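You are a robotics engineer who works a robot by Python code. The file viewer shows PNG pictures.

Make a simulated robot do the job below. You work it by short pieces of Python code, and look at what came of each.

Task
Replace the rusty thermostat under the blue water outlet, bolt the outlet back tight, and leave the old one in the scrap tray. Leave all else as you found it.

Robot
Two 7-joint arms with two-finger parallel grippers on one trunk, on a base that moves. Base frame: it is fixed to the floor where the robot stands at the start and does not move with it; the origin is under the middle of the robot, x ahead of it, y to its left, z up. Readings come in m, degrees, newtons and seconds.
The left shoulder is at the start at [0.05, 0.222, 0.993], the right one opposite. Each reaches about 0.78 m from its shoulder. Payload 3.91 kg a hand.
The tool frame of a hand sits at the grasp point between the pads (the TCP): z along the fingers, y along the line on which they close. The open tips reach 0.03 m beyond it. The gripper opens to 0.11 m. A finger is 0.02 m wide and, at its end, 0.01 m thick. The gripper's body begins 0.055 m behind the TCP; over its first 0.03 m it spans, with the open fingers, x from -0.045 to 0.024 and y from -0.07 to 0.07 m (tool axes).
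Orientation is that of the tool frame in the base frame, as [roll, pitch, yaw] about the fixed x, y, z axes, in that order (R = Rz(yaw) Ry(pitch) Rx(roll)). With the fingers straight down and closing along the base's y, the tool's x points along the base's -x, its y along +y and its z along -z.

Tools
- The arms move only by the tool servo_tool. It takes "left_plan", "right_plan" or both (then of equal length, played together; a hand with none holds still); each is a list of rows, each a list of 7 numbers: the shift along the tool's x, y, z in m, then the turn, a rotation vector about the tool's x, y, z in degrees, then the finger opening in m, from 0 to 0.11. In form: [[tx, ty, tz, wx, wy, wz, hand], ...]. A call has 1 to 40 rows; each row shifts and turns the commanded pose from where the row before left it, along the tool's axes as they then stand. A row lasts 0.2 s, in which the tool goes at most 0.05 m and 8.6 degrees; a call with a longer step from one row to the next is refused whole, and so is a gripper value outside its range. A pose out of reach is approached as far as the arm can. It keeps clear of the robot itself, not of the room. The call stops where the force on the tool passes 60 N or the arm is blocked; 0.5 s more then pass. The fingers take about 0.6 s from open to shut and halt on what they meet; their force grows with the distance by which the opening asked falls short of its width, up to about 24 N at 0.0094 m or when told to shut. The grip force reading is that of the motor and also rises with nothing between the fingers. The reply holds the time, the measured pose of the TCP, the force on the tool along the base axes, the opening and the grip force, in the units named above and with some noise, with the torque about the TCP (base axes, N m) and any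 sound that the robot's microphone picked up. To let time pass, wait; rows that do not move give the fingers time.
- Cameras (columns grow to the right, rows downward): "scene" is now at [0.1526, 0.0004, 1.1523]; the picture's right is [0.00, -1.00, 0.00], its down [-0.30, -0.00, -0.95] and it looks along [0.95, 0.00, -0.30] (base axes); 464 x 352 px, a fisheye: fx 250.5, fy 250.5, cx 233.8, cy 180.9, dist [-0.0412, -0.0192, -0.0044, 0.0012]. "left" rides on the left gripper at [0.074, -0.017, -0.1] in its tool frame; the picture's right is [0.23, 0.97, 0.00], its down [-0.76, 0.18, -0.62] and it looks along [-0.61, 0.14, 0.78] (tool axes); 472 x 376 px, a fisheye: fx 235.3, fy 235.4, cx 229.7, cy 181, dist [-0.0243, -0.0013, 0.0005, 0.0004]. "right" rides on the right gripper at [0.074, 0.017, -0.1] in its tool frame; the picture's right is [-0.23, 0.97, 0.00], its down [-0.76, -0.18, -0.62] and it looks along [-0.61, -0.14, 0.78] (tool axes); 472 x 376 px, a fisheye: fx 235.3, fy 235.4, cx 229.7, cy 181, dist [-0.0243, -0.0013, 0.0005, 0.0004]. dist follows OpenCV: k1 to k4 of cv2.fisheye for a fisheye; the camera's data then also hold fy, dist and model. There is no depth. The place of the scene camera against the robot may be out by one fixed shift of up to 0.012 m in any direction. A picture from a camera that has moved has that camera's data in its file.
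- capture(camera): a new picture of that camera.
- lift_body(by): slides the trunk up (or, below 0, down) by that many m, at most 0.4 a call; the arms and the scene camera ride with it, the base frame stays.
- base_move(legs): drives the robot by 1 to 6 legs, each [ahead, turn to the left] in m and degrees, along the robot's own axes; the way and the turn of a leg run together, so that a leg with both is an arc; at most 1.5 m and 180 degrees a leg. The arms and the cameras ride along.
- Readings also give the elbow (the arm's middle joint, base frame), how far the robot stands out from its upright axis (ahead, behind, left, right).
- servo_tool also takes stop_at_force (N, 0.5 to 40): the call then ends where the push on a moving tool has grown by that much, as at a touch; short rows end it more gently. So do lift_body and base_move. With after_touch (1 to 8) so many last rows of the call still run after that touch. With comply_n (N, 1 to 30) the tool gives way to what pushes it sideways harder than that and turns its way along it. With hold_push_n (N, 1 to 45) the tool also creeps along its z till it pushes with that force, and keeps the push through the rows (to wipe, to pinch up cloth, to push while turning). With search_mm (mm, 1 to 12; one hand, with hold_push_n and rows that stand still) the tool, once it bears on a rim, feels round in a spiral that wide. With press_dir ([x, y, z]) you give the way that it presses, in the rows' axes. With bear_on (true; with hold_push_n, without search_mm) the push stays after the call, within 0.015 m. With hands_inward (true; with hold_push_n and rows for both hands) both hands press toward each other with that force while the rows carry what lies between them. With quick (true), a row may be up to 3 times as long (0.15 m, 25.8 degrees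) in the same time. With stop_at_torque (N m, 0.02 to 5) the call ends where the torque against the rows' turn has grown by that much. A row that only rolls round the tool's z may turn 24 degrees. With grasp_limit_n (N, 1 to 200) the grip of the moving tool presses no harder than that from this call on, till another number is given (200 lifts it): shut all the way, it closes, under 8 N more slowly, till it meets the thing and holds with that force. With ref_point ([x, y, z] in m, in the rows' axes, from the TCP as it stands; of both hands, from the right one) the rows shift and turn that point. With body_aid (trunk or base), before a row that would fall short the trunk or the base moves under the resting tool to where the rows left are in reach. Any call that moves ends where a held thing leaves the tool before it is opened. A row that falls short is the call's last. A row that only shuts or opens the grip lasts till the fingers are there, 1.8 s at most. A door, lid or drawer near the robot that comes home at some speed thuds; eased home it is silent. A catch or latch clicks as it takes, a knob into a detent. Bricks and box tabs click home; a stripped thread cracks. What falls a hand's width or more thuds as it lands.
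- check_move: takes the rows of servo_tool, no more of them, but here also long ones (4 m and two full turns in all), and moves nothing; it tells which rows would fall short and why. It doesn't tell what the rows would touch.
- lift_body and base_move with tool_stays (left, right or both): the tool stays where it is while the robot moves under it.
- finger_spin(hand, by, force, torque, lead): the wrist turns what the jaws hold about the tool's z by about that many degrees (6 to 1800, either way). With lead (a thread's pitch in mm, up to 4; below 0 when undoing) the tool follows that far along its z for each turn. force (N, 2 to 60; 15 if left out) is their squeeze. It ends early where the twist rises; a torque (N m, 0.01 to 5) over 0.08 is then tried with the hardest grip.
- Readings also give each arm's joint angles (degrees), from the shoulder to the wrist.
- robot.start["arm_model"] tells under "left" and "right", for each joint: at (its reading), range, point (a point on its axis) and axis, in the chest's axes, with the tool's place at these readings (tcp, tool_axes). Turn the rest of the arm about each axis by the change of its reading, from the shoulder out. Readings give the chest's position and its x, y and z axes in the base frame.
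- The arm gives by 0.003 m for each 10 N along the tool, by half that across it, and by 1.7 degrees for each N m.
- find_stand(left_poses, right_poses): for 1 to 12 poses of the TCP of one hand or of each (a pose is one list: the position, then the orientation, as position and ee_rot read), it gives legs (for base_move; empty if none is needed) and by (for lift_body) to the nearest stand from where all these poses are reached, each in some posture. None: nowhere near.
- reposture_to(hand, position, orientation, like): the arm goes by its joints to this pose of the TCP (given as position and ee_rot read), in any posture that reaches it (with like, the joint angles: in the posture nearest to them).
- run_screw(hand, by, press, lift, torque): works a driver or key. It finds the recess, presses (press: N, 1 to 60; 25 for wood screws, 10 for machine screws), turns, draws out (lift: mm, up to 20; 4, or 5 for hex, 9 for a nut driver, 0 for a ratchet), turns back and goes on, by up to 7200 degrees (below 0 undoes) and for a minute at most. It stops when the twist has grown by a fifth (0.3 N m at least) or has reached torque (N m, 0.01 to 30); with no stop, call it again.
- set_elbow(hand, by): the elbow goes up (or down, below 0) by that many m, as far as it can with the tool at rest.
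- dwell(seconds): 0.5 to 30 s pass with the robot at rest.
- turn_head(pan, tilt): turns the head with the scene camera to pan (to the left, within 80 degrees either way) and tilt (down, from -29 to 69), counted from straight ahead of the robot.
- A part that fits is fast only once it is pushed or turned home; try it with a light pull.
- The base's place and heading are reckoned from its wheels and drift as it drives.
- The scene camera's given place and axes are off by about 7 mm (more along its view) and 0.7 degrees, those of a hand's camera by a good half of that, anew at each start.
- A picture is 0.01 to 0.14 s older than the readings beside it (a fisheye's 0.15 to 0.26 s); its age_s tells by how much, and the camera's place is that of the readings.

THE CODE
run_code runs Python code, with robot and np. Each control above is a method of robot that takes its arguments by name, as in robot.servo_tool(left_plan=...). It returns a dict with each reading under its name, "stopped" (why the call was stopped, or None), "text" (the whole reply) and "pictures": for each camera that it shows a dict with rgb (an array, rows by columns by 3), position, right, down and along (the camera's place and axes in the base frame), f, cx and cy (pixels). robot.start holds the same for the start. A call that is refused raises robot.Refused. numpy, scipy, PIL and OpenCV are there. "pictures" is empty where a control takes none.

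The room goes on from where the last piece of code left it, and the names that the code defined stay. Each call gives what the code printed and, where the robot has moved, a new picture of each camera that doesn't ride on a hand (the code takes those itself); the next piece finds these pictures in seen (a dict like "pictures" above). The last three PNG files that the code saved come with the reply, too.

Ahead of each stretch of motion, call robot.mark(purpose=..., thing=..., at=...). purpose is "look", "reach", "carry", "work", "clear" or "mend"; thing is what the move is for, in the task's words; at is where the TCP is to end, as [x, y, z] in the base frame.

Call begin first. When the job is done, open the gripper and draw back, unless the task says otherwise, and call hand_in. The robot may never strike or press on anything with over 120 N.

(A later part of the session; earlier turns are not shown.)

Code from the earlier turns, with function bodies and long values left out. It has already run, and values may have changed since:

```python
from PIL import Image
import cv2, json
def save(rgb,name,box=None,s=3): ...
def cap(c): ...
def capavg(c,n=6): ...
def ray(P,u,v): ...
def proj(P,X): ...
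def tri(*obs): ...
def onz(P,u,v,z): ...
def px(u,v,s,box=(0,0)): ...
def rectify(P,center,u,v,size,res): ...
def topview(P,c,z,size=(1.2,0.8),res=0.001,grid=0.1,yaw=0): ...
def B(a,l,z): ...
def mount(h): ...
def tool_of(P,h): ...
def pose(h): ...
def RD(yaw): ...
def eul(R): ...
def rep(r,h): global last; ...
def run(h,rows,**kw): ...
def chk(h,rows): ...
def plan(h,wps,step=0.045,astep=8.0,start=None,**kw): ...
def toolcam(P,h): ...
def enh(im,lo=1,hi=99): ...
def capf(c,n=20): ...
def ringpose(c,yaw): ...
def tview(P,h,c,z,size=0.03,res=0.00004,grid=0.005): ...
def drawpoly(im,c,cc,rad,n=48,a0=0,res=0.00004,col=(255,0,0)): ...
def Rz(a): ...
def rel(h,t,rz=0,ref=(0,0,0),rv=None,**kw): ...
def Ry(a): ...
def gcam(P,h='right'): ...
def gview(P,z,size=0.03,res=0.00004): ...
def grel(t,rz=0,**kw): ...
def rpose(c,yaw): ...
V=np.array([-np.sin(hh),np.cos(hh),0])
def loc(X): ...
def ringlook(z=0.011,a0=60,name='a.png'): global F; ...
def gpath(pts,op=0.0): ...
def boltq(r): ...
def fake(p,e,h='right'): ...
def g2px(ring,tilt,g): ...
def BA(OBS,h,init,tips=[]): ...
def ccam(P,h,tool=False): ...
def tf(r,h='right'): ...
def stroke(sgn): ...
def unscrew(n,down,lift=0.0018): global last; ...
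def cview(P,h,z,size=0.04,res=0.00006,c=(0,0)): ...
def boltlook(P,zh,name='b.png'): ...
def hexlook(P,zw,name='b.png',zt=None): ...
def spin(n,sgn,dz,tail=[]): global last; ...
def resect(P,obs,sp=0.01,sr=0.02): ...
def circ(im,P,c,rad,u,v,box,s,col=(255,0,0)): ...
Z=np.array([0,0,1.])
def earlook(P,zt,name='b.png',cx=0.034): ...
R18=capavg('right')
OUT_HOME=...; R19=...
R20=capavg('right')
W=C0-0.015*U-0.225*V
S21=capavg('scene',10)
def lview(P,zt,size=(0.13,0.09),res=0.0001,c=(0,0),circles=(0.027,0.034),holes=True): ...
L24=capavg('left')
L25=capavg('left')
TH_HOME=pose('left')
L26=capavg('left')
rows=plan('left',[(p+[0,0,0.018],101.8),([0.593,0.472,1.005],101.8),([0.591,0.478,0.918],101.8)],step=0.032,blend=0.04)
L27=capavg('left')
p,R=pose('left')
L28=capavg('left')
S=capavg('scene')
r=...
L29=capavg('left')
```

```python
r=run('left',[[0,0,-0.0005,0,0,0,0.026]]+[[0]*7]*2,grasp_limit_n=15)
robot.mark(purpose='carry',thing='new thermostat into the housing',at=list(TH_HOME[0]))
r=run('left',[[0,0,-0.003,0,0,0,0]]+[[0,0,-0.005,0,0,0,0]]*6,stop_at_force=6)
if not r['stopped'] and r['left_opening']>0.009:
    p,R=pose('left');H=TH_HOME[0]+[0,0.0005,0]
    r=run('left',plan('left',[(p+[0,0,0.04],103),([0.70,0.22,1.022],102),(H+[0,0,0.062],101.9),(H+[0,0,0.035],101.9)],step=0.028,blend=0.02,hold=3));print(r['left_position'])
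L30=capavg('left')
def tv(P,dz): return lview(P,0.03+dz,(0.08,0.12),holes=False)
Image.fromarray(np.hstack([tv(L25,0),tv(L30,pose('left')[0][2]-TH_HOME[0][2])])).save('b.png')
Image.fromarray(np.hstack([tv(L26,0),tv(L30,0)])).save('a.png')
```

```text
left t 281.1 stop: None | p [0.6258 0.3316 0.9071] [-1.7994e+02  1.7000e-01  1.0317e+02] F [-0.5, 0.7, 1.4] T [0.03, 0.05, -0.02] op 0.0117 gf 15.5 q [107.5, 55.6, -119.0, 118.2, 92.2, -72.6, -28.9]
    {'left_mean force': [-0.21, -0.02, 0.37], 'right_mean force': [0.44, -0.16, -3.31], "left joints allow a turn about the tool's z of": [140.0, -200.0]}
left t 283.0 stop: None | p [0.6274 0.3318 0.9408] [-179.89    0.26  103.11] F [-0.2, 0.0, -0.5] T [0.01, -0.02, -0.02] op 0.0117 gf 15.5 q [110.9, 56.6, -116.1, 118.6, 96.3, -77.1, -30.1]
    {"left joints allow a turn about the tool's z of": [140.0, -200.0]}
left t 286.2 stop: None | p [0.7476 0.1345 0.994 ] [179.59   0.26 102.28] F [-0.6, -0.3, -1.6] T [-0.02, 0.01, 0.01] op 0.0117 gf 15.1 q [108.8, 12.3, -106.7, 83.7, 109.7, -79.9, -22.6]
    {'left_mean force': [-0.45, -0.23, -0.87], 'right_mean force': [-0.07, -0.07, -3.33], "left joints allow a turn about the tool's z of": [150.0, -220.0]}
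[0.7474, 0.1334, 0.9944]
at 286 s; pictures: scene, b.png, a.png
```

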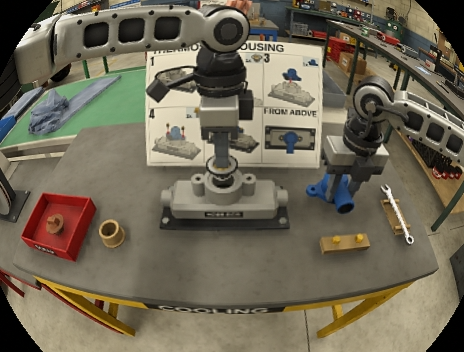

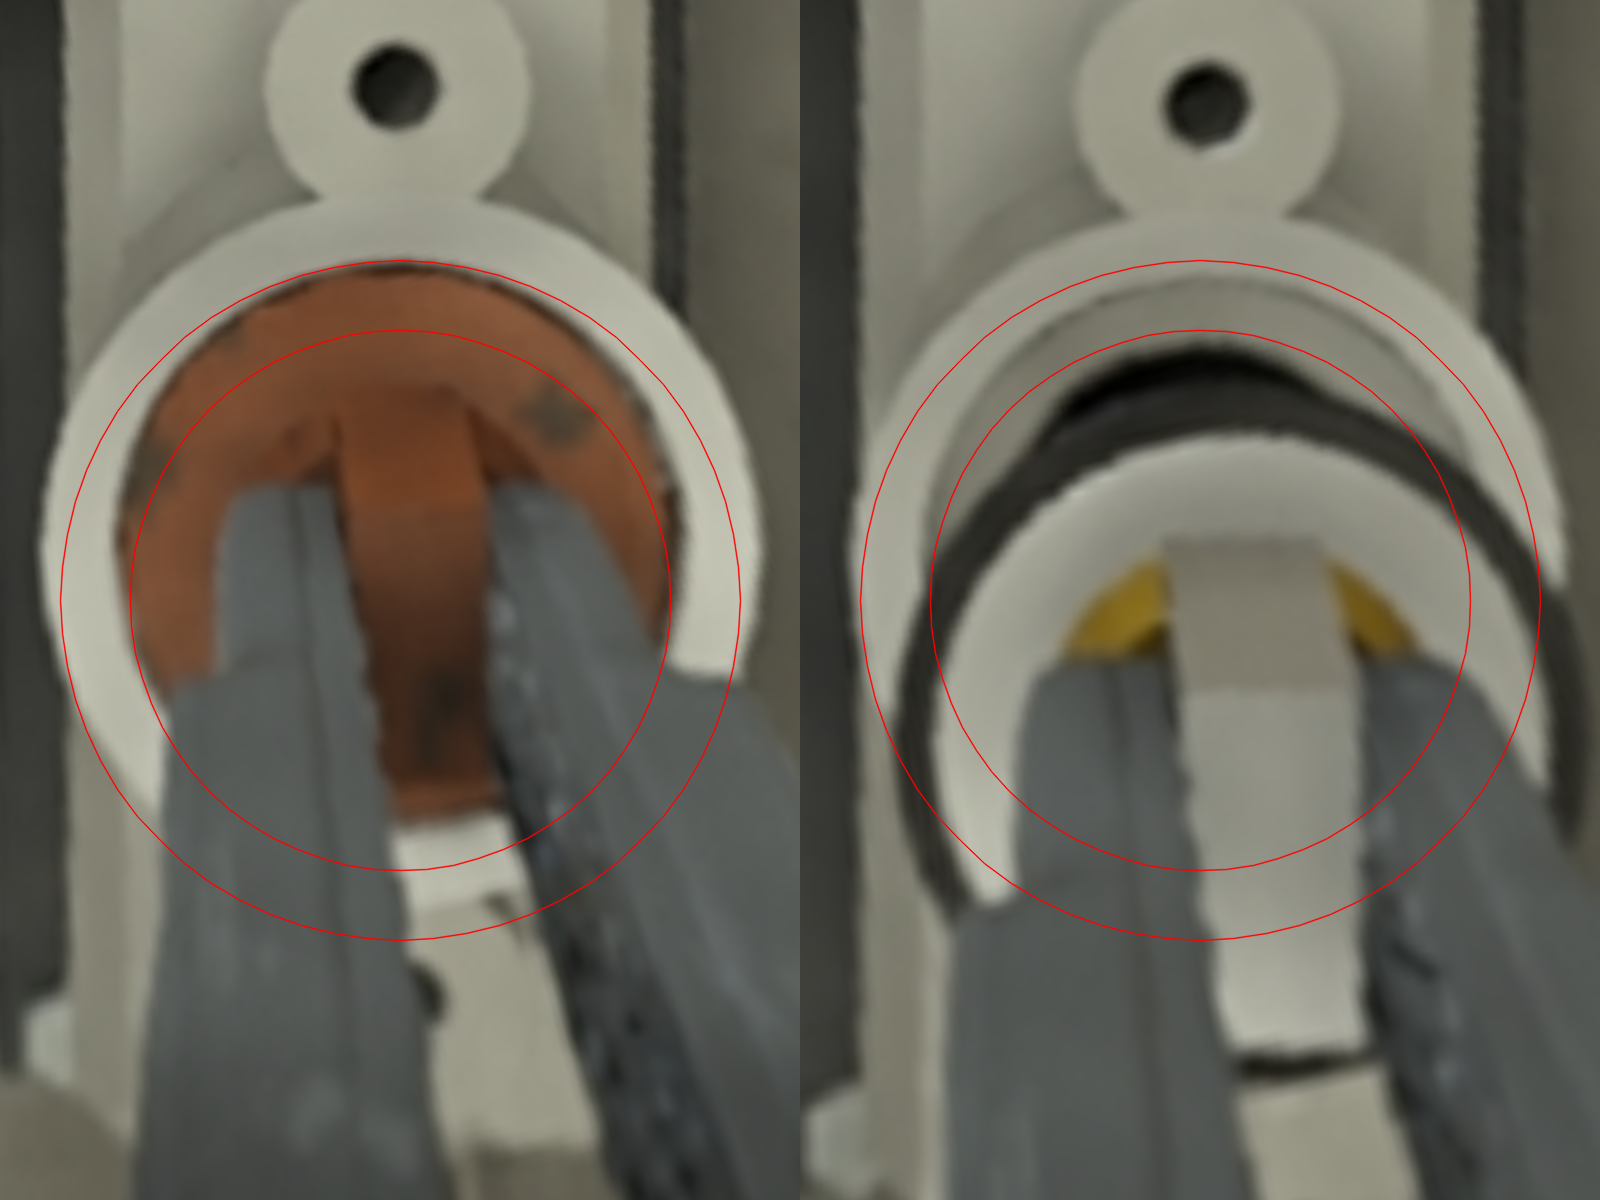

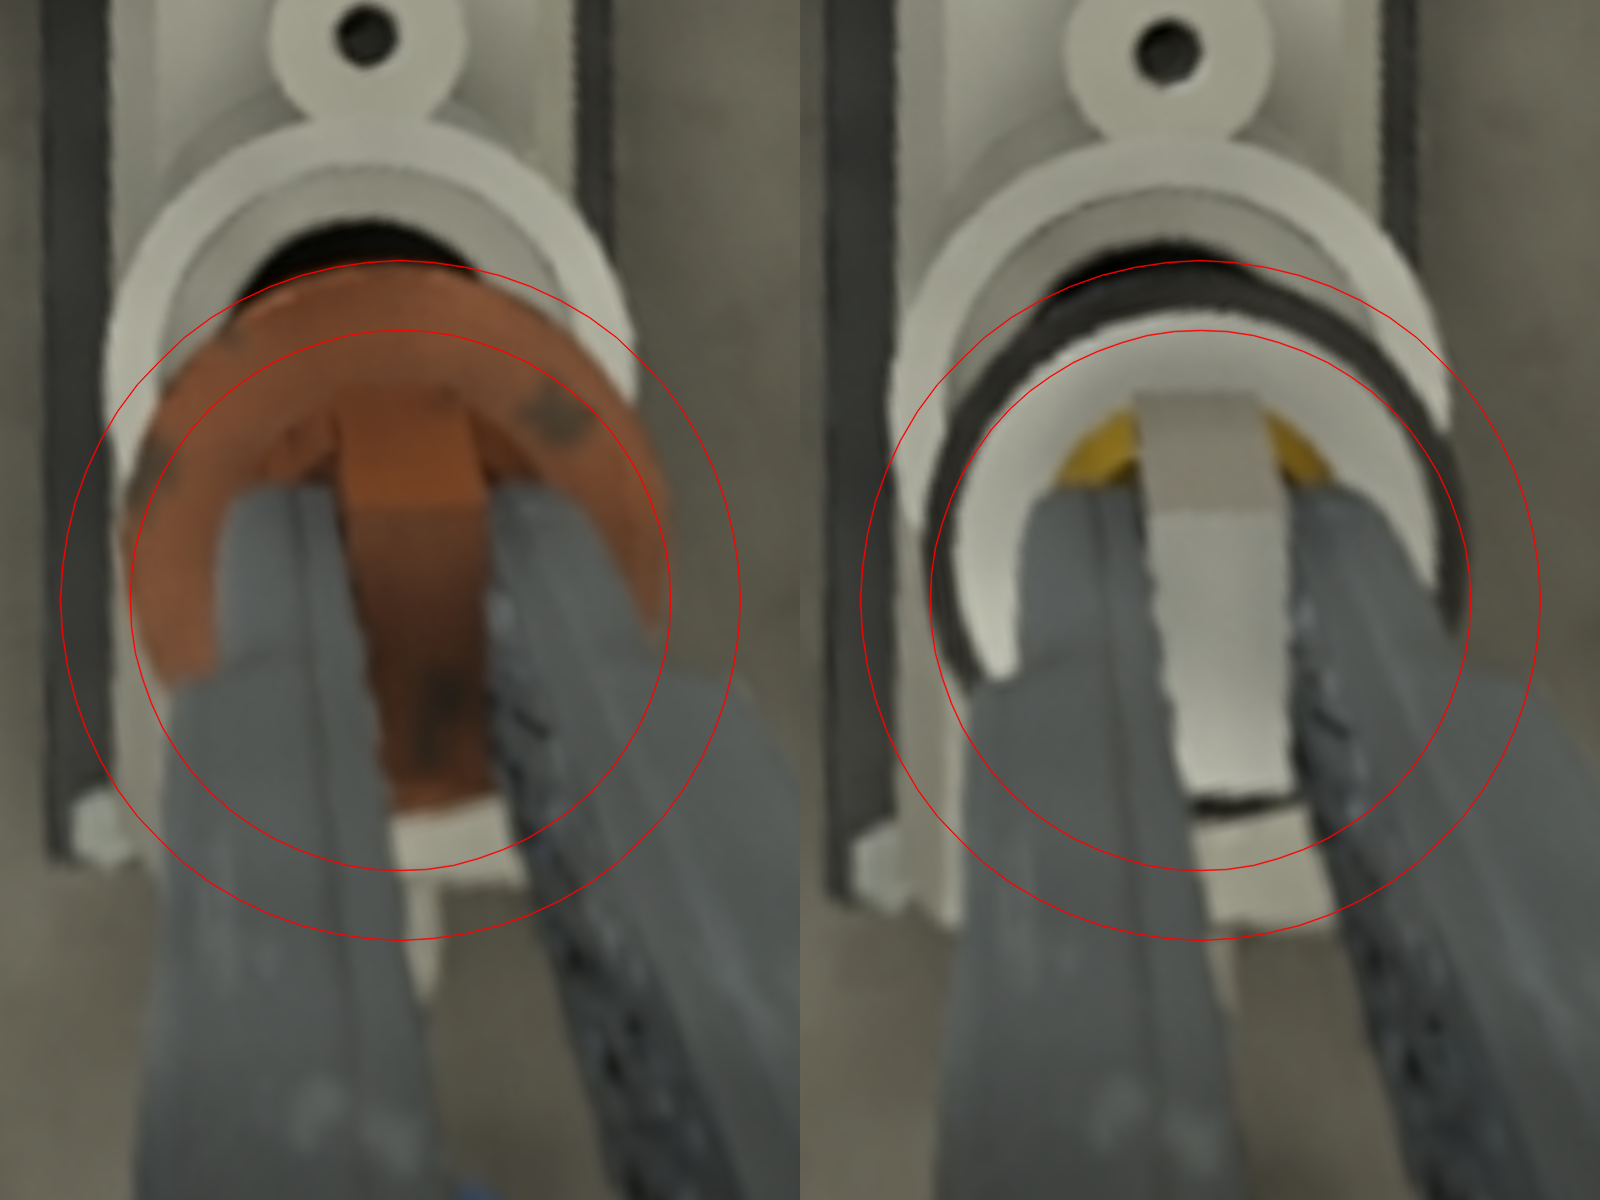

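```python
r=run('left',rel('left',[-0.0013,0.0011,0.030],step=0.01,hold=3));print(r['left_position'],r['left_ee_rot'])
L31=capavg('left');dz=pose('left')[0][2]-TH_HOME[0][2];print(dz)
Image.fromarray(np.hstack([tv(L25,0),tv(L31,dz)])).save('b.png')
```

```text
left t 287.9 stop: None | p [0.748  0.1299 0.9631] [179.6    0.24 102.16] F [0.0, -0.7, -1.1] T [0.01, 0.02, 0.0] op 0.0117 gf 14.8 q [105.6, 11.6, -108.0, 84.0, 106.9, -77.1, -21.6]
    {'left_mean force': [-0.02, 0.03, -0.61], 'right_mean force': [-0.06, 0.0, -3.04], "left joints allow a turn about the tool's z of": [150.0, -210.0]}
[0.749, 0.1313, 0.9647] [179.5, 0.2, 102.2]
0.004793632915865875
at 288 s; pictures: scene, b.png
```

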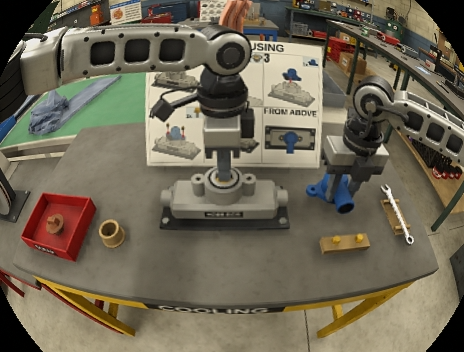

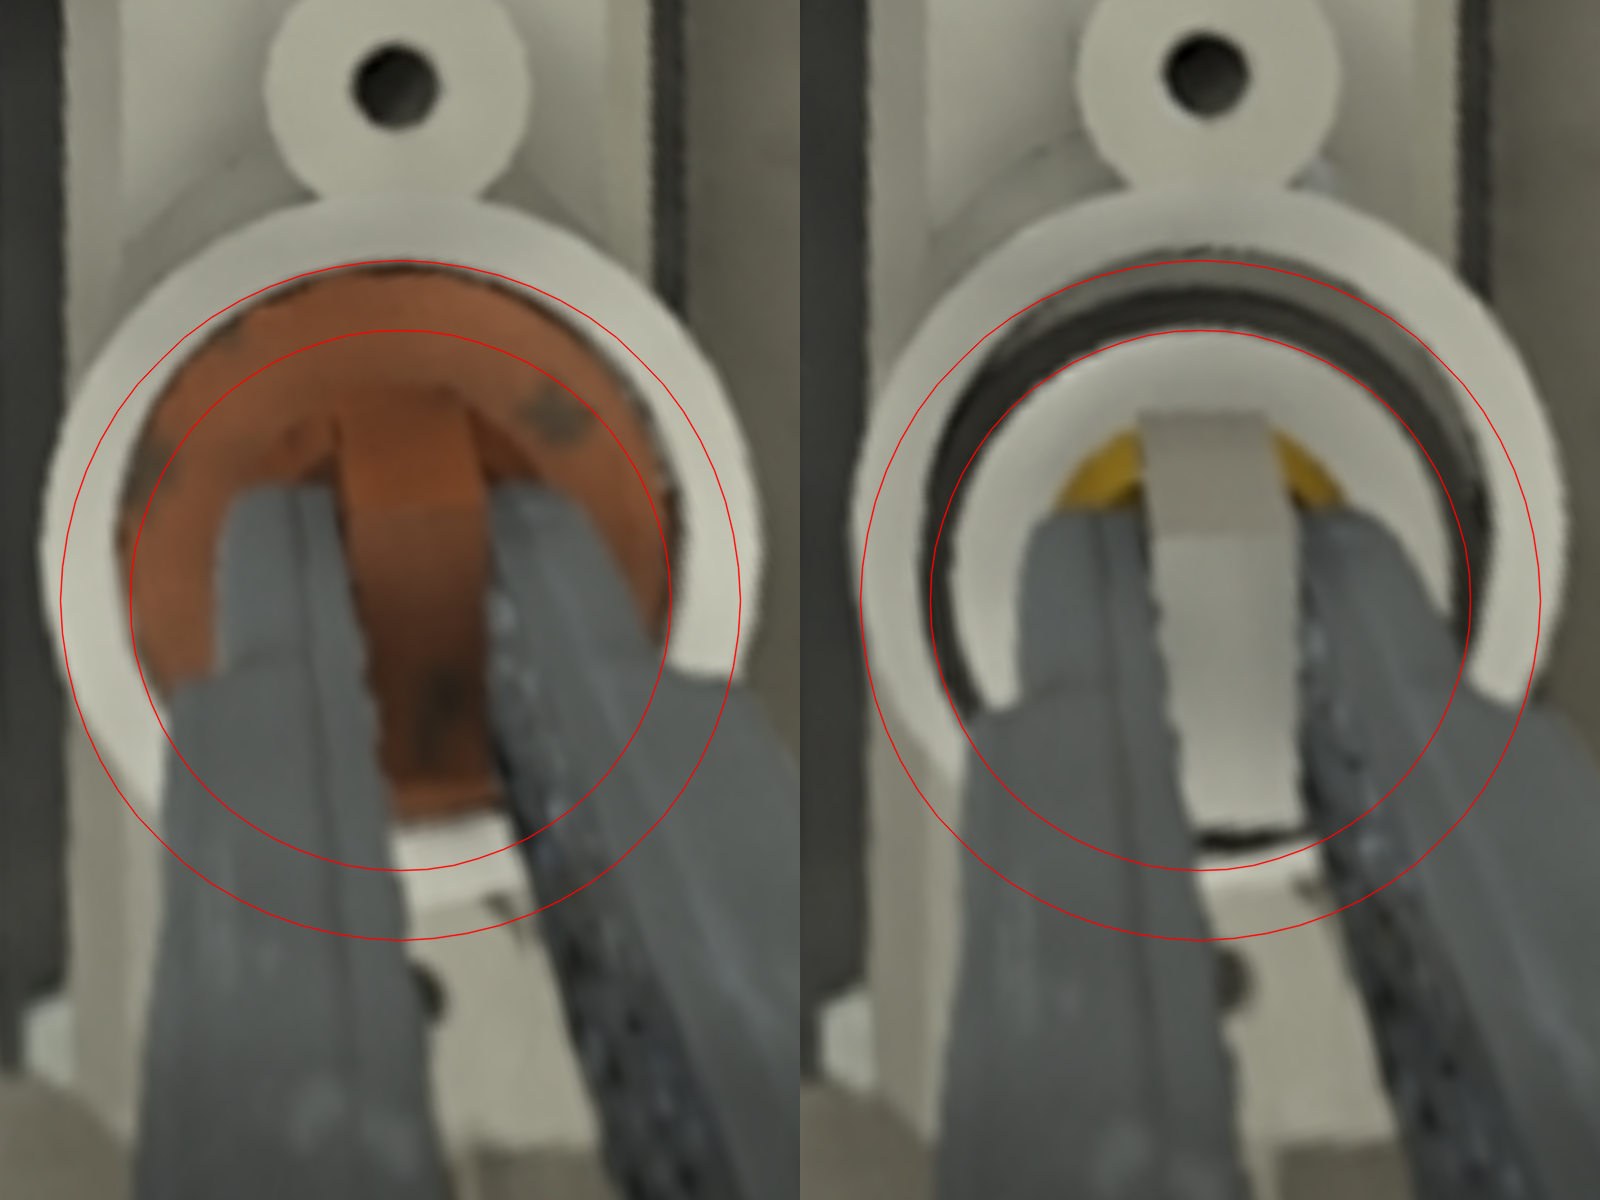

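```python
r=run('left',[[0.0013,0.0010,0.0005,0,0,0,0]]+[[0,0,0.001,0,0,0,0]]*8+[[0]*7]*2,stop_at_force=4);print(tf(r,'left'),r['left_position'],r['left_ee_rot'])
L32=capavg('left');dz=pose('left')[0][2]-TH_HOME[0][2];print(dz)
Image.fromarray(np.hstack([tv(L25,0),tv(L32,0)])).save('b.png')
S=capavg('scene');save(S['rgb'],'a.png',(160,110,290,220),s=8)
```

```text
left t 290.5 stop: stopped in row 10 (left hand): the force on the tool changed by as much as was asked; the commanded pose now lies on the row's line, as far along as the tool got | p [0.7482 0.1327 0.9582] [1.7970e+02 1.6000e-01 1.0224e+02] F [-0.5, -0.9, 0.0] T [-0.01, 0.01, 0.01] op 0.0117 gf 15.3 q [104.9, 11.8, -108.2, 83.9, 106.3, -76.8, -21.7]
    {"left joints allow a turn about the tool's z of": [150.0, -210.0], 'stopped in row 10 (left hand)': "the force on the tool changed by as much as was asked; the commanded pose now lies on the row's line, as far along as the tool got"}
(array([-0.8, -0.7, -0. ]), array([ 0.01, -0.01, -0.01])) [0.7484, 0.1337, 0.9566] [179.7, 0.3, 102.2]
-0.0001397100834655829
at 290 s; pictures: scene, b.png, a.png
```

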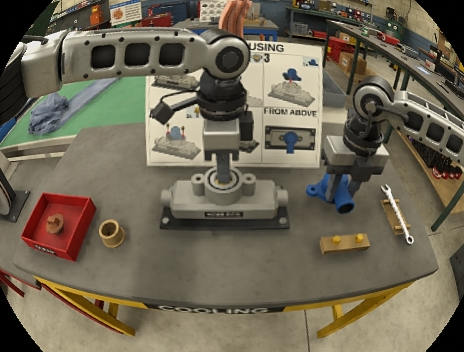

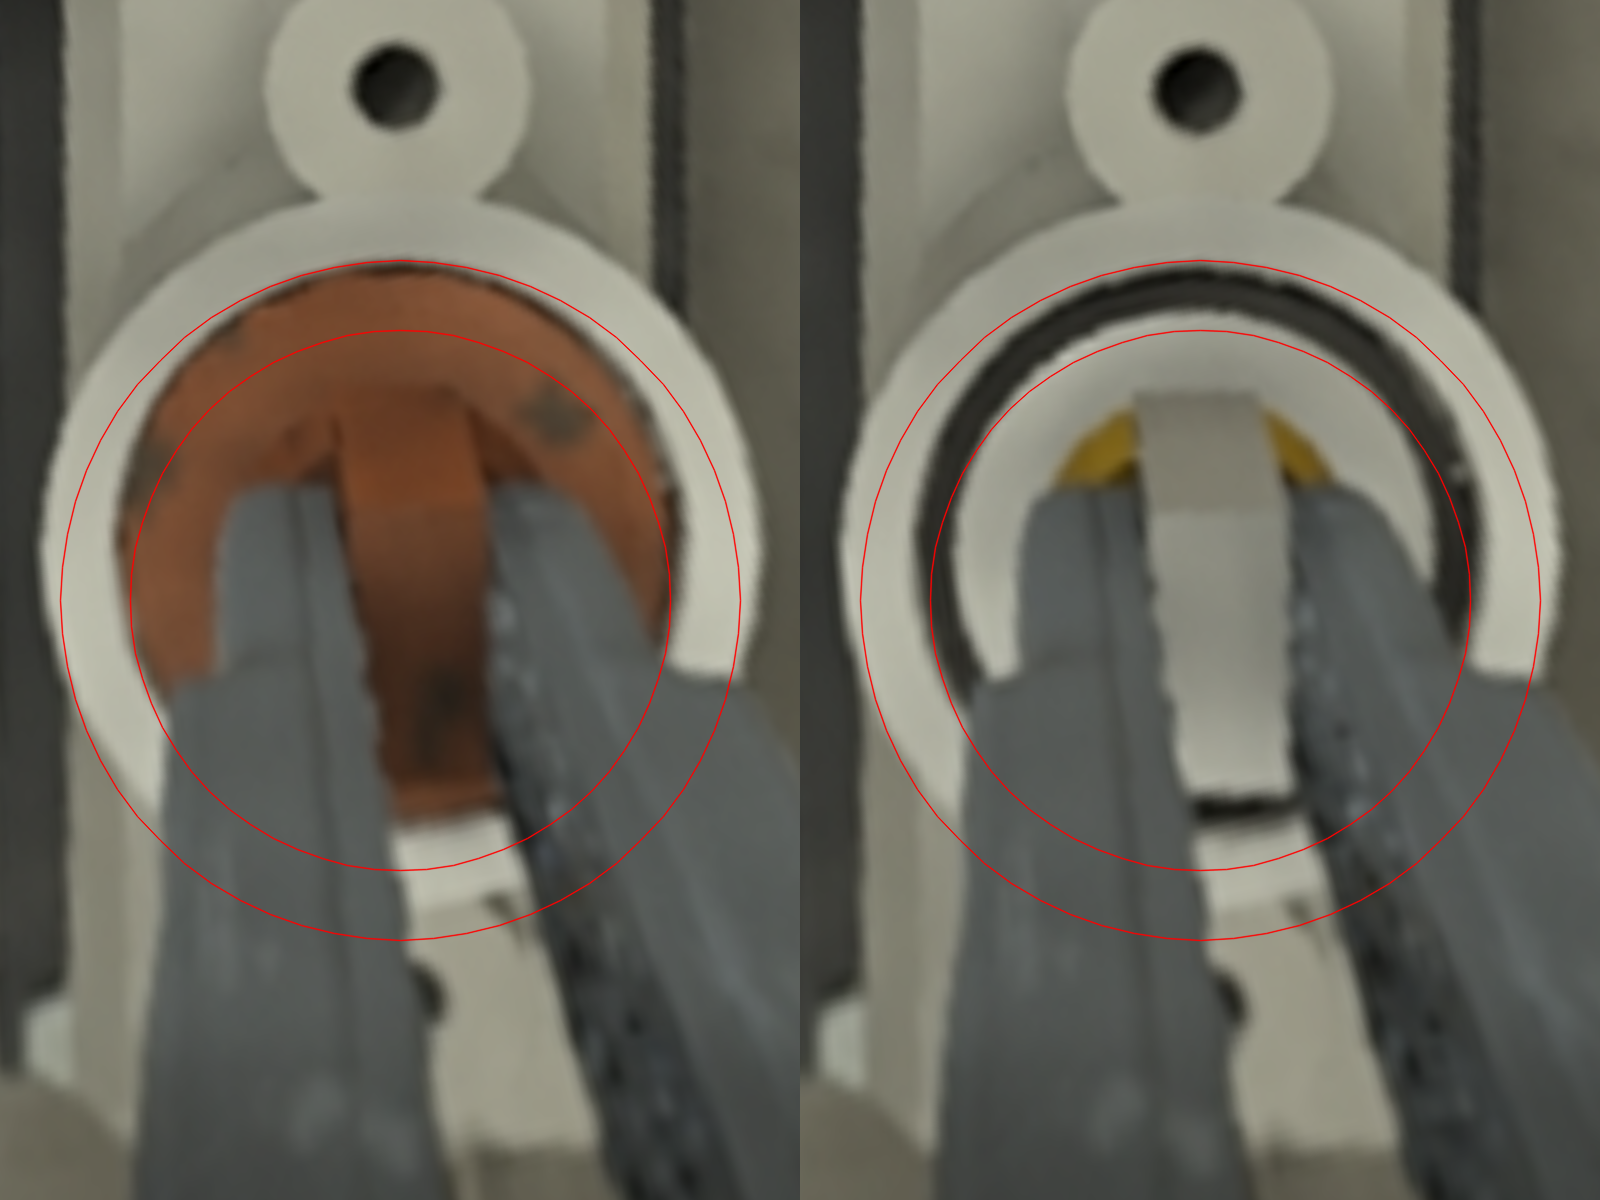

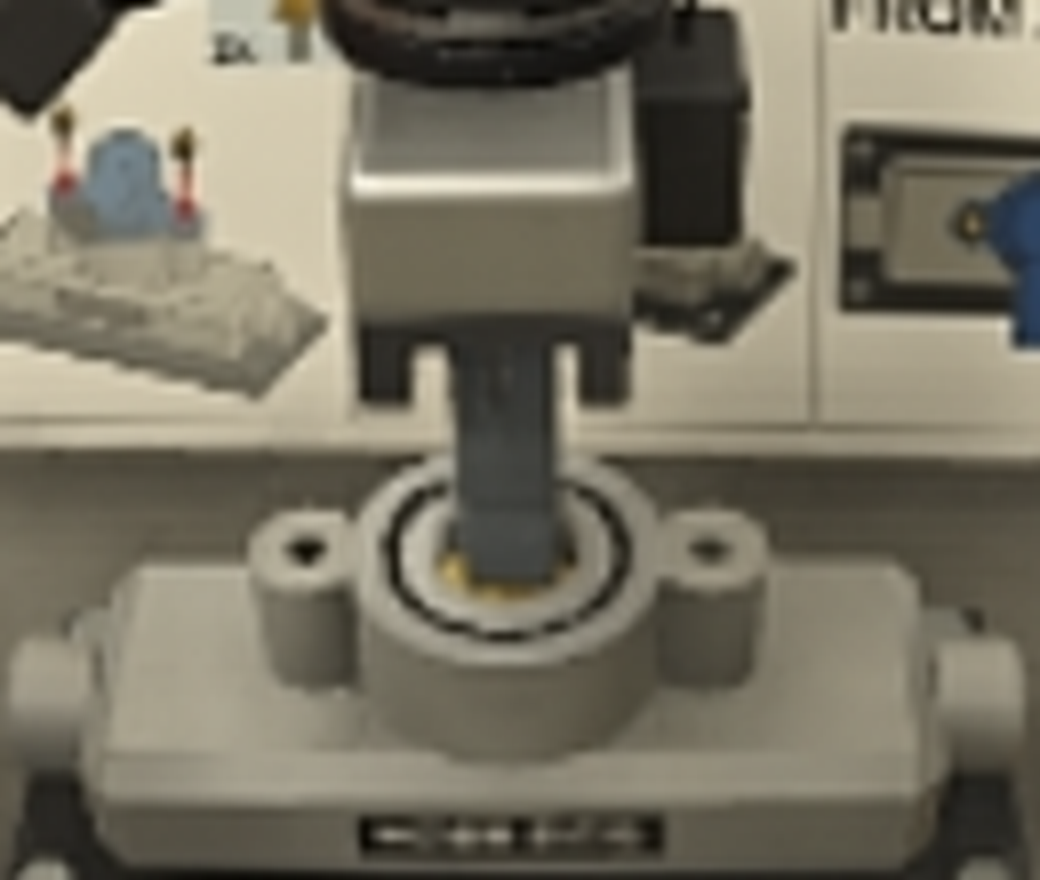

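```python
robot.mark(purpose='clear',thing='new thermostat in the housing',at=[0.60,0.44,1.10])
r=run('left',[[0,0,0,0,0,0,0.028]])
p,R=pose('left')
r=run('left',plan('left',[(p+[0,0,0.06],102),([0.60,0.44,1.10],102)],blend=0.03))
S=capavg('scene');save(np.hstack([S['rgb'][150:215,180:270],S21['rgb'][150:215,180:270]]),'a.png',s=8)
earlook(capavg('right'),0.036)
```

```text
left t 291.0 stop: None | p [0.7484 0.1327 0.958 ] [1.7973e+02 1.6000e-01 1.0225e+02] F [0.5, 0.7, -0.1] T [0.0, 0.0, -0.01] op 0.0285 gf 0.1 q [104.9, 11.7, -108.2, 83.8, 106.3, -76.8, -21.8]
    {'left_mean force': [0.01, 0.31, 0.2], 'right_mean force': [0.22, -0.02, -3.43], "left joints allow a turn about the tool's z of": [150.0, -210.0]}
left t 293.6 stop: None | p [0.6003 0.4417 1.0978] [179.58   0.29 102.17] F [0.6, -0.1, 0.2] T [0.02, 0.02, -0.01] op 0.0285 gf 0.0 q [127.4, 70.3, -105.5, 107.1, 107.8, -104.7, -52.2]
    {"left joints allow a turn about the tool's z of": [120.0, -220.0]}
at 294 s; pictures: scene, a.png, b.png
```

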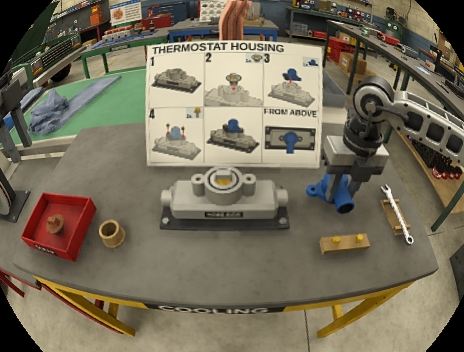

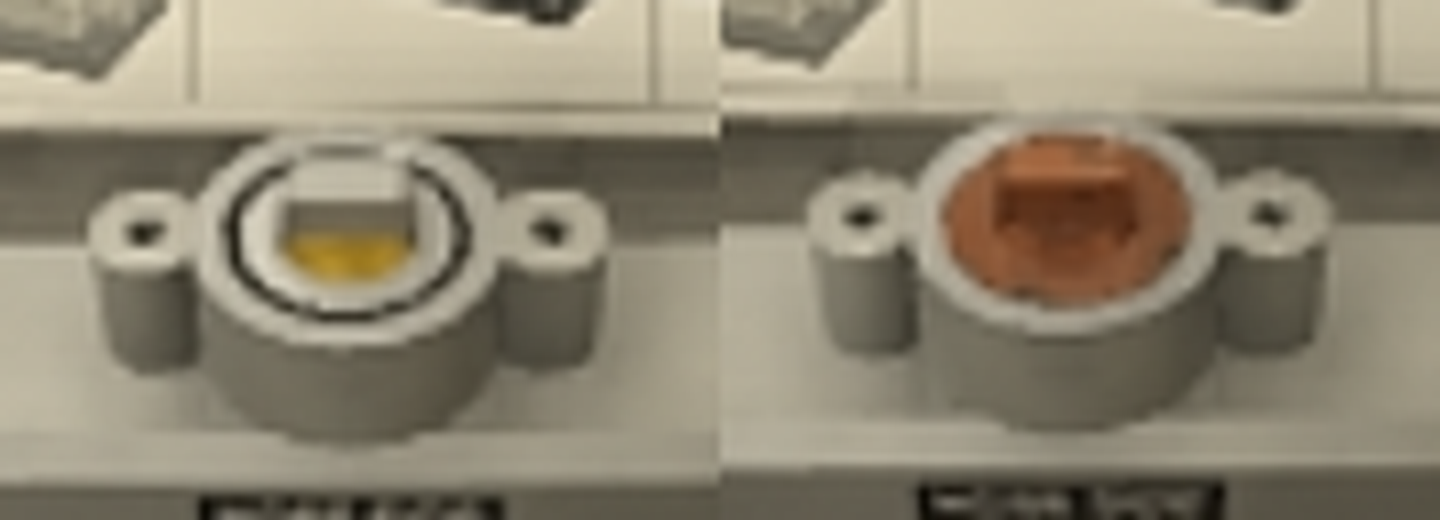

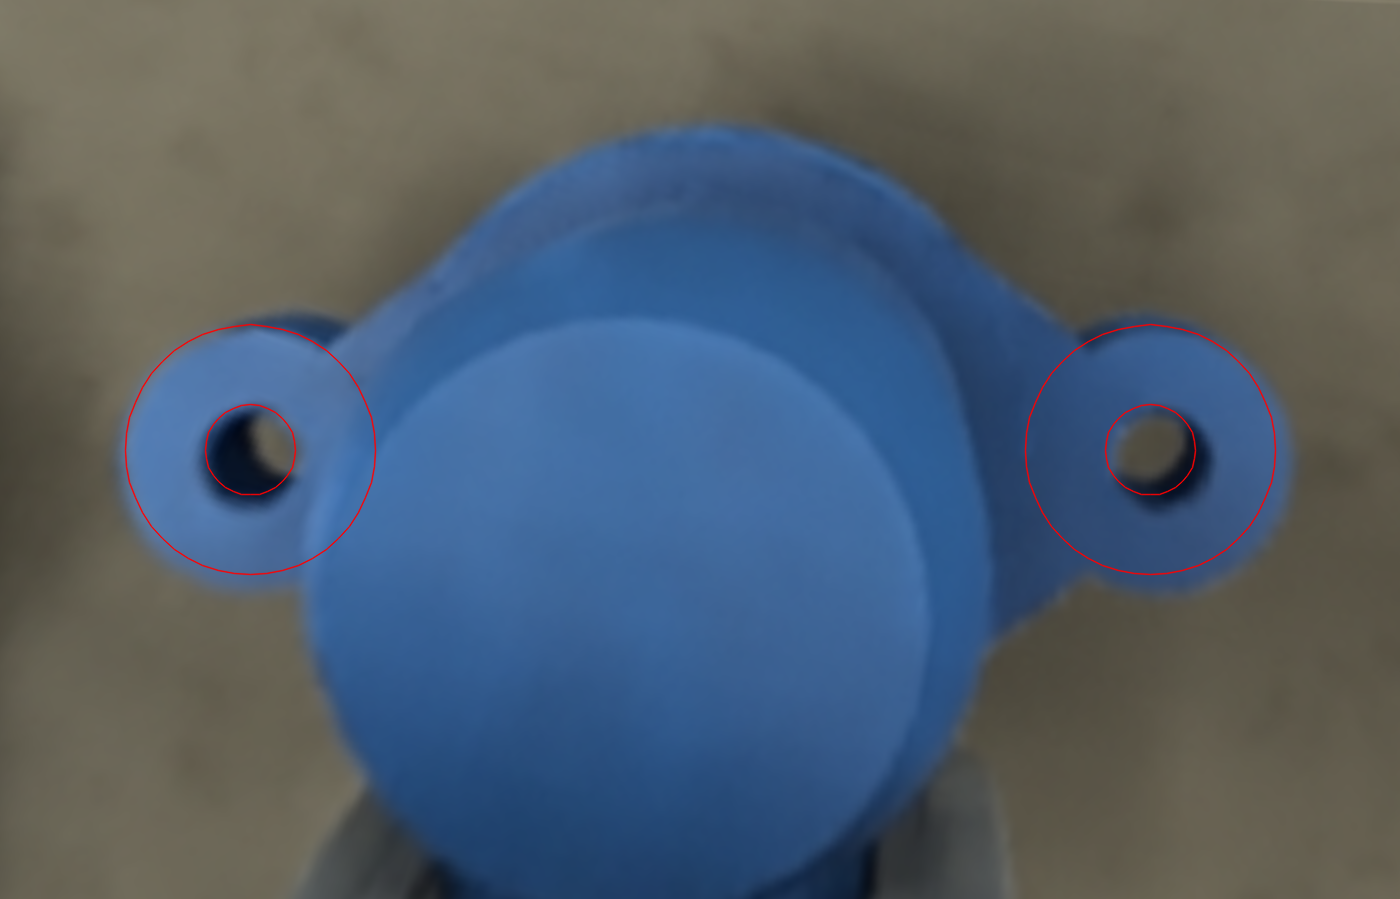

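```python
robot.mark(purpose='carry',thing='blue water outlet back onto the housing',at=list(OUT_HOME[0]))
p,R=pose('right');H=OUT_HOME[0]-0.0005*V
r=run('right',plan('right',[(W+1.022*Z+0.03*V,11.9),(H+0.05*Z,11.9),(H+0.020*Z,11.9)],step=0.022,blend=0.025,hold=3));print(r['right_position'],r['chest position'])
def hplane(P,dz):
    T=ccam(P,'right',True);im=rectify(T,[0.034,0,0.0785+dz],[0,1,0],[-1,0,0],(0.215,0.095),0.0002).astype(np.float32)
    mask=((im[...,2]-im[...,0])<8).astype(np.uint8);mask[:,130:-150]=0;mask[20:75,130:330]=1;mask[20:75,-370:-150]=1
    mask=cv2.erode(mask*((im[...,2]-im[...,0])<8).astype(np.uint8),np.ones((15,15),np.uint8))
    return im,mask
def halign(P,dz,ref=None):
    a,ma=hplane(R18 if ref is None else ref,0);b,mb=hplane(P,dz)
    Wm=np.eye(2,3,dtype=np.float32)
    cc,Wm=cv2.findTransformECC(a.mean(2),b.mean(2),Wm,cv2.MOTION_AFFINE,(3,200,1e-6),ma*mb,5)
    H_,W_=ma.shape;c=np.array([W_/2,H_/2]);q=Wm[:,:2]@c+Wm[:,2]-c;s=Wm[0,0];ang=np.degrees(np.arctan2(Wm[1,0],Wm[0,0]))
    cam=ccam(P,'right',True)['position'];X=np.array([0.034-q[1]*0.0002,q[0]*0.0002,0.0785+dz]);X=cam+(X-cam)/s
    print('cc',round(cc,3),'housing shift mm',((X-[0.034,0,0.0785])*1000).round(2),'rot',round(float(ang),2));return X-[0.034,0,0.0785],ang
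R33=capavg('right');halign(R19,0);halign(R20,0.04);d,ang=halign(R33,0.02)
earlook(R33,0.036)
a,ma=hplane(R18,0);b,mb=hplane(R33,0.02);Image.fromarray(np.vstack([a*(0.5+0.5*ma[...,None]),b*(0.5+0.5*mb[...,None])]).clip(0,255).astype(np.uint8)).save('a.png')
```

```text
right t 297.7 stop: None | p [0.7157 0.1254 0.9934] [1.7992e+02 1.2000e-01 1.1790e+01] F [0.0, 0.8, -3.2] T [0.02, 0.09, 0.04] op 0.0329 gf 23.7 q [94.7, 11.9, -87.1, 88.3, -85.5, 94.1, 76.6]
    {'left_mean force': [0.09, -0.37, -0.12], 'right_mean force': [-0.07, -0.09, -3.72], "right joints allow a turn about the tool's z of": [90.0, -240.0]}
[0.7162, 0.1272, 0.9927] [0.299, 0.0284, 1.1357]
cc 0.997 housing shift mm [-0.08  0.42  0.23] rot -0.09
cc 0.944 housing shift mm [-0.87  0.32 37.53] rot -0.09
cc 0.957 housing shift mm [-0.36 -0.55 18.75] rot -0.11
at 298 s; pictures: scene, b.png, a.png
```

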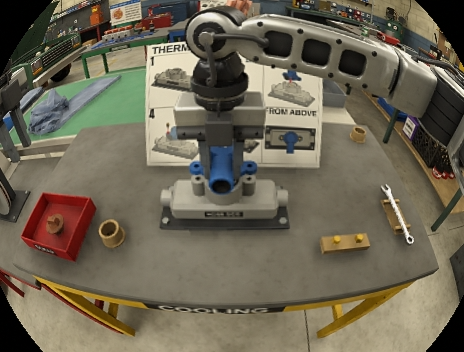

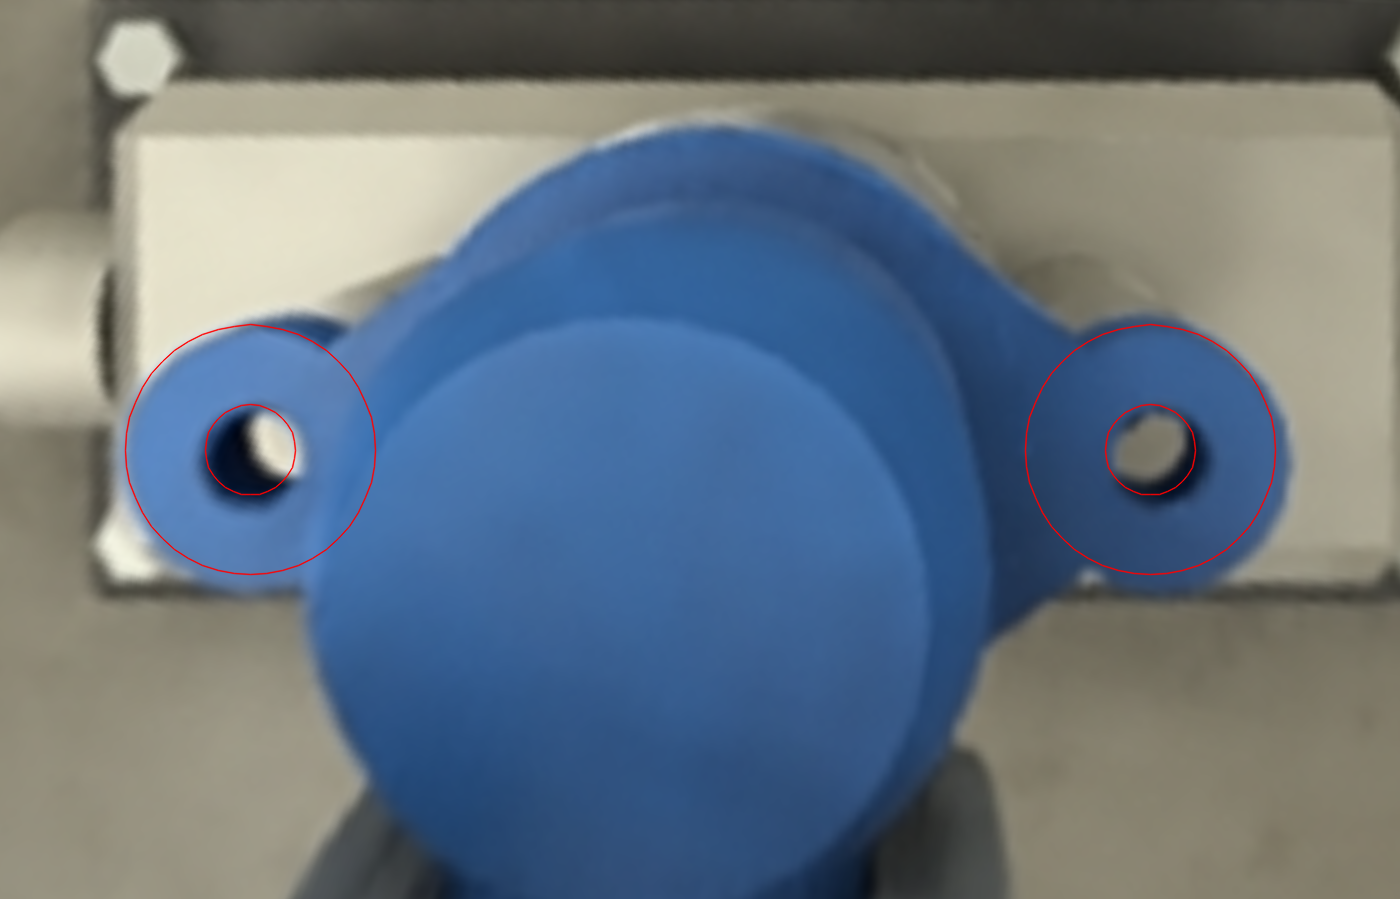

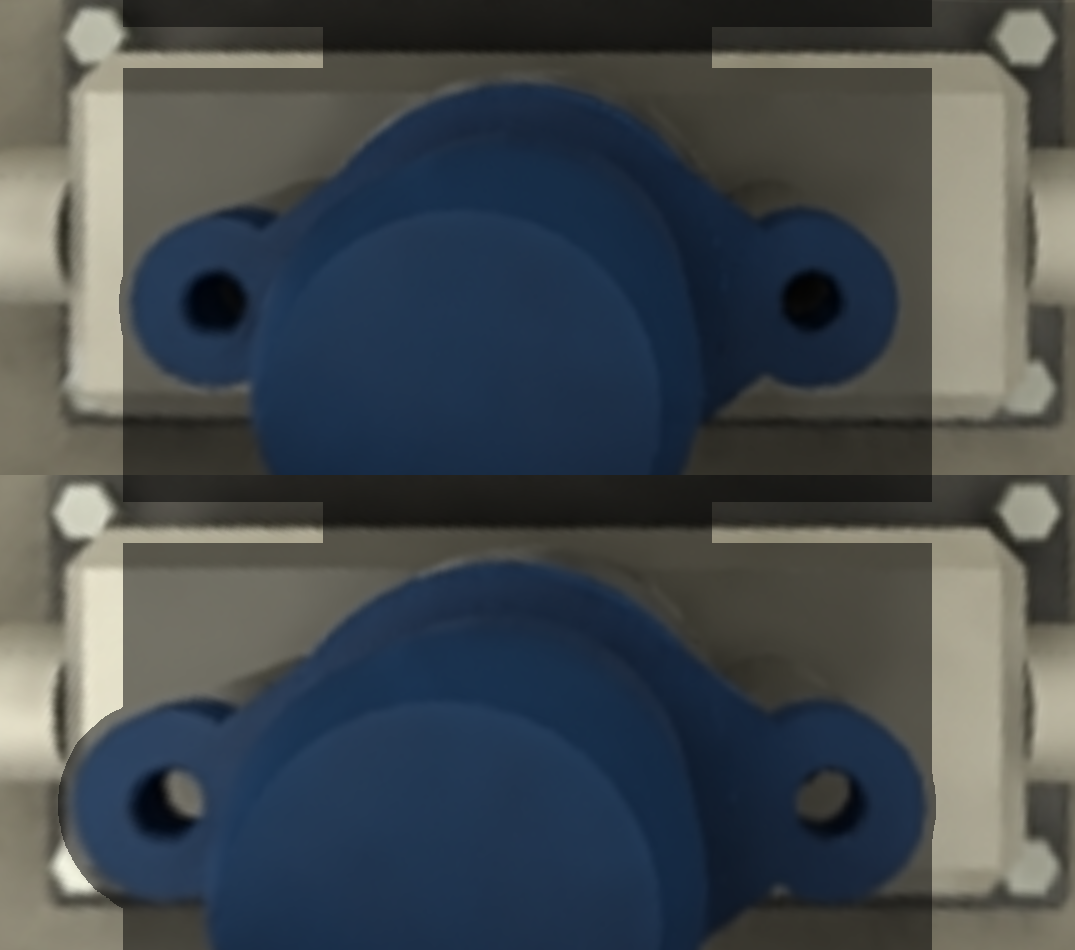

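```python
r=run('right',[[0,0,0.0045,0,0,0,0]]*4+[[0]*7]*3,stop_at_force=5);print(tf(r))
R34=capavg('right');d,ang=halign(R34,0.002)
earlook(R34,0.036)
```

```text
right t 299.3 stop: None | p [0.7175 0.1268 0.9746] [1.7993e+02 4.0000e-02 1.2040e+01] F [-0.1, -0.5, -3.1] T [-0.01, 0.06, 0.02] op 0.0329 gf 24.7 q [93.0, 12.0, -88.4, 88.5, -87.1, 92.4, 76.6]
    {'left_mean force': [0.36, -0.08, -0.14], 'right_mean force': [0.01, -0.1, -3.63], "right joints allow a turn about the tool's z of": [90.0, -240.0]}
(array([-0. ,  0.1,  3.6]), array([ 0.  , -0.06, -0.02]))
cc 0.985 housing shift mm [-1.07 -0.61  2.12] rot -0.08
at 299 s; pictures: scene, b.png
```

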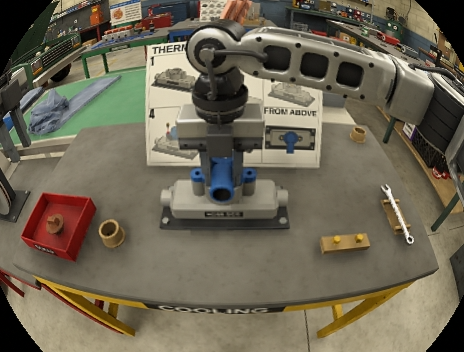

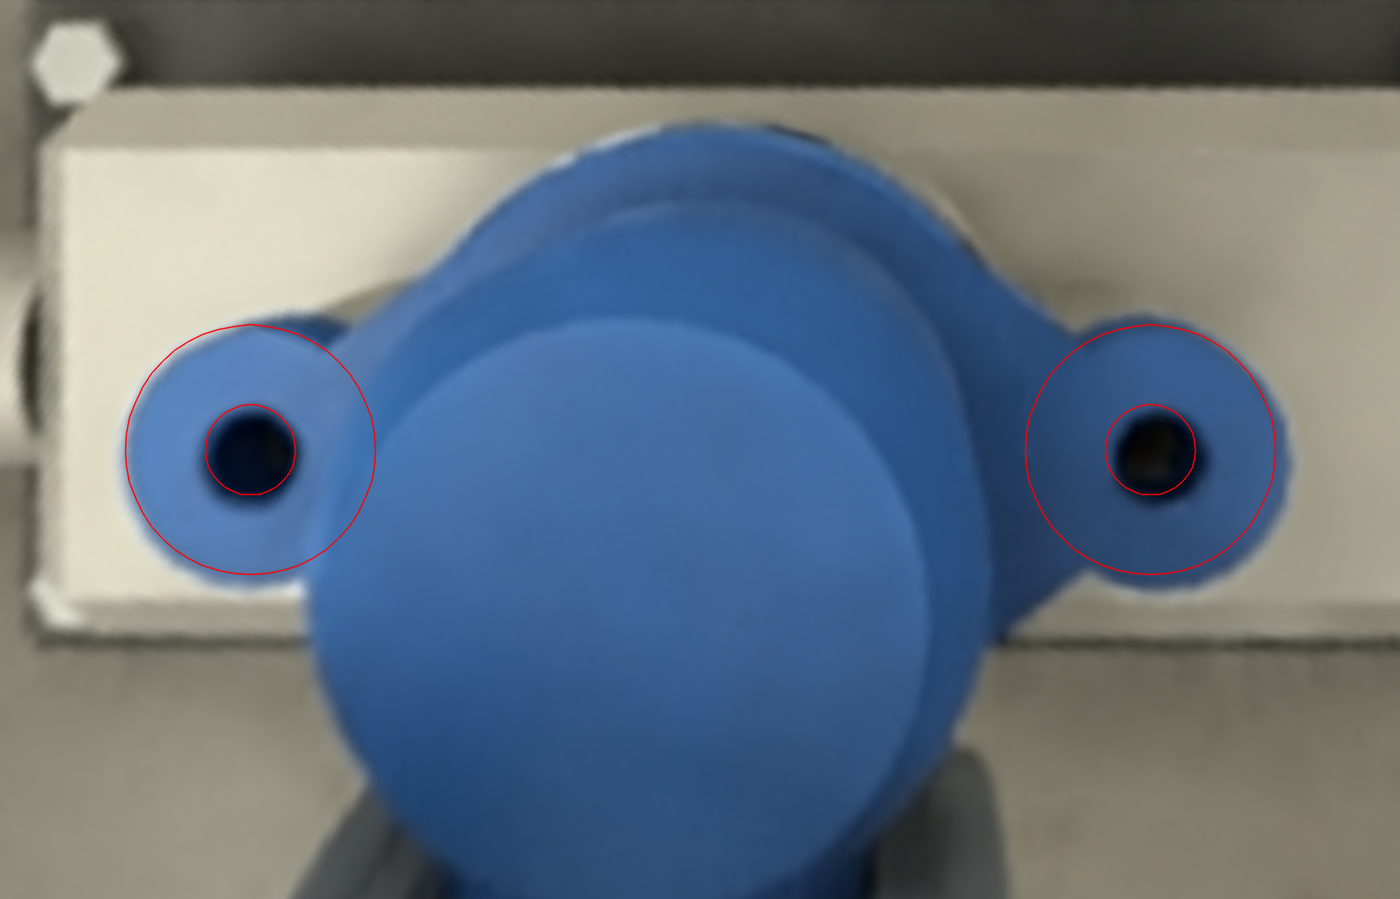

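```python
r=run('right',[[-0.0010,-0.0003,0.0004,0,0,0,0]]+[[0,0,0.0009,0,0,0,0]]*3+[[0]*7]*3,stop_at_force=7);print(tf(r))
R35=capavg('right');d,ang=halign(R35,0.0)
earlook(R35,0.036)
```

```text
right t 300.9 stop: None | p [0.7167 0.1268 0.9726] [179.89  -0.21  11.93] F [0.7, -0.8, 2.5] T [-0.05, 0.05, -0.02] op 0.0329 gf 23.9 q [92.8, 12.1, -88.5, 89.1, -87.5, 92.1, 77.0]
    {'left_mean force': [-0.12, 0.21, -0.44], 'right_mean force': [-0.41, -0.56, 2.38], "right joints allow a turn about the tool's z of": [90.0, -240.0]}
(array([-0.5,  0.5, -2.4]), array([-0.04, -0.06,  0.02]))
cc 0.984 housing shift mm [ 0.13 -0.3   0.25] rot -0.05
at 301 s; pictures: scene, b.png
```

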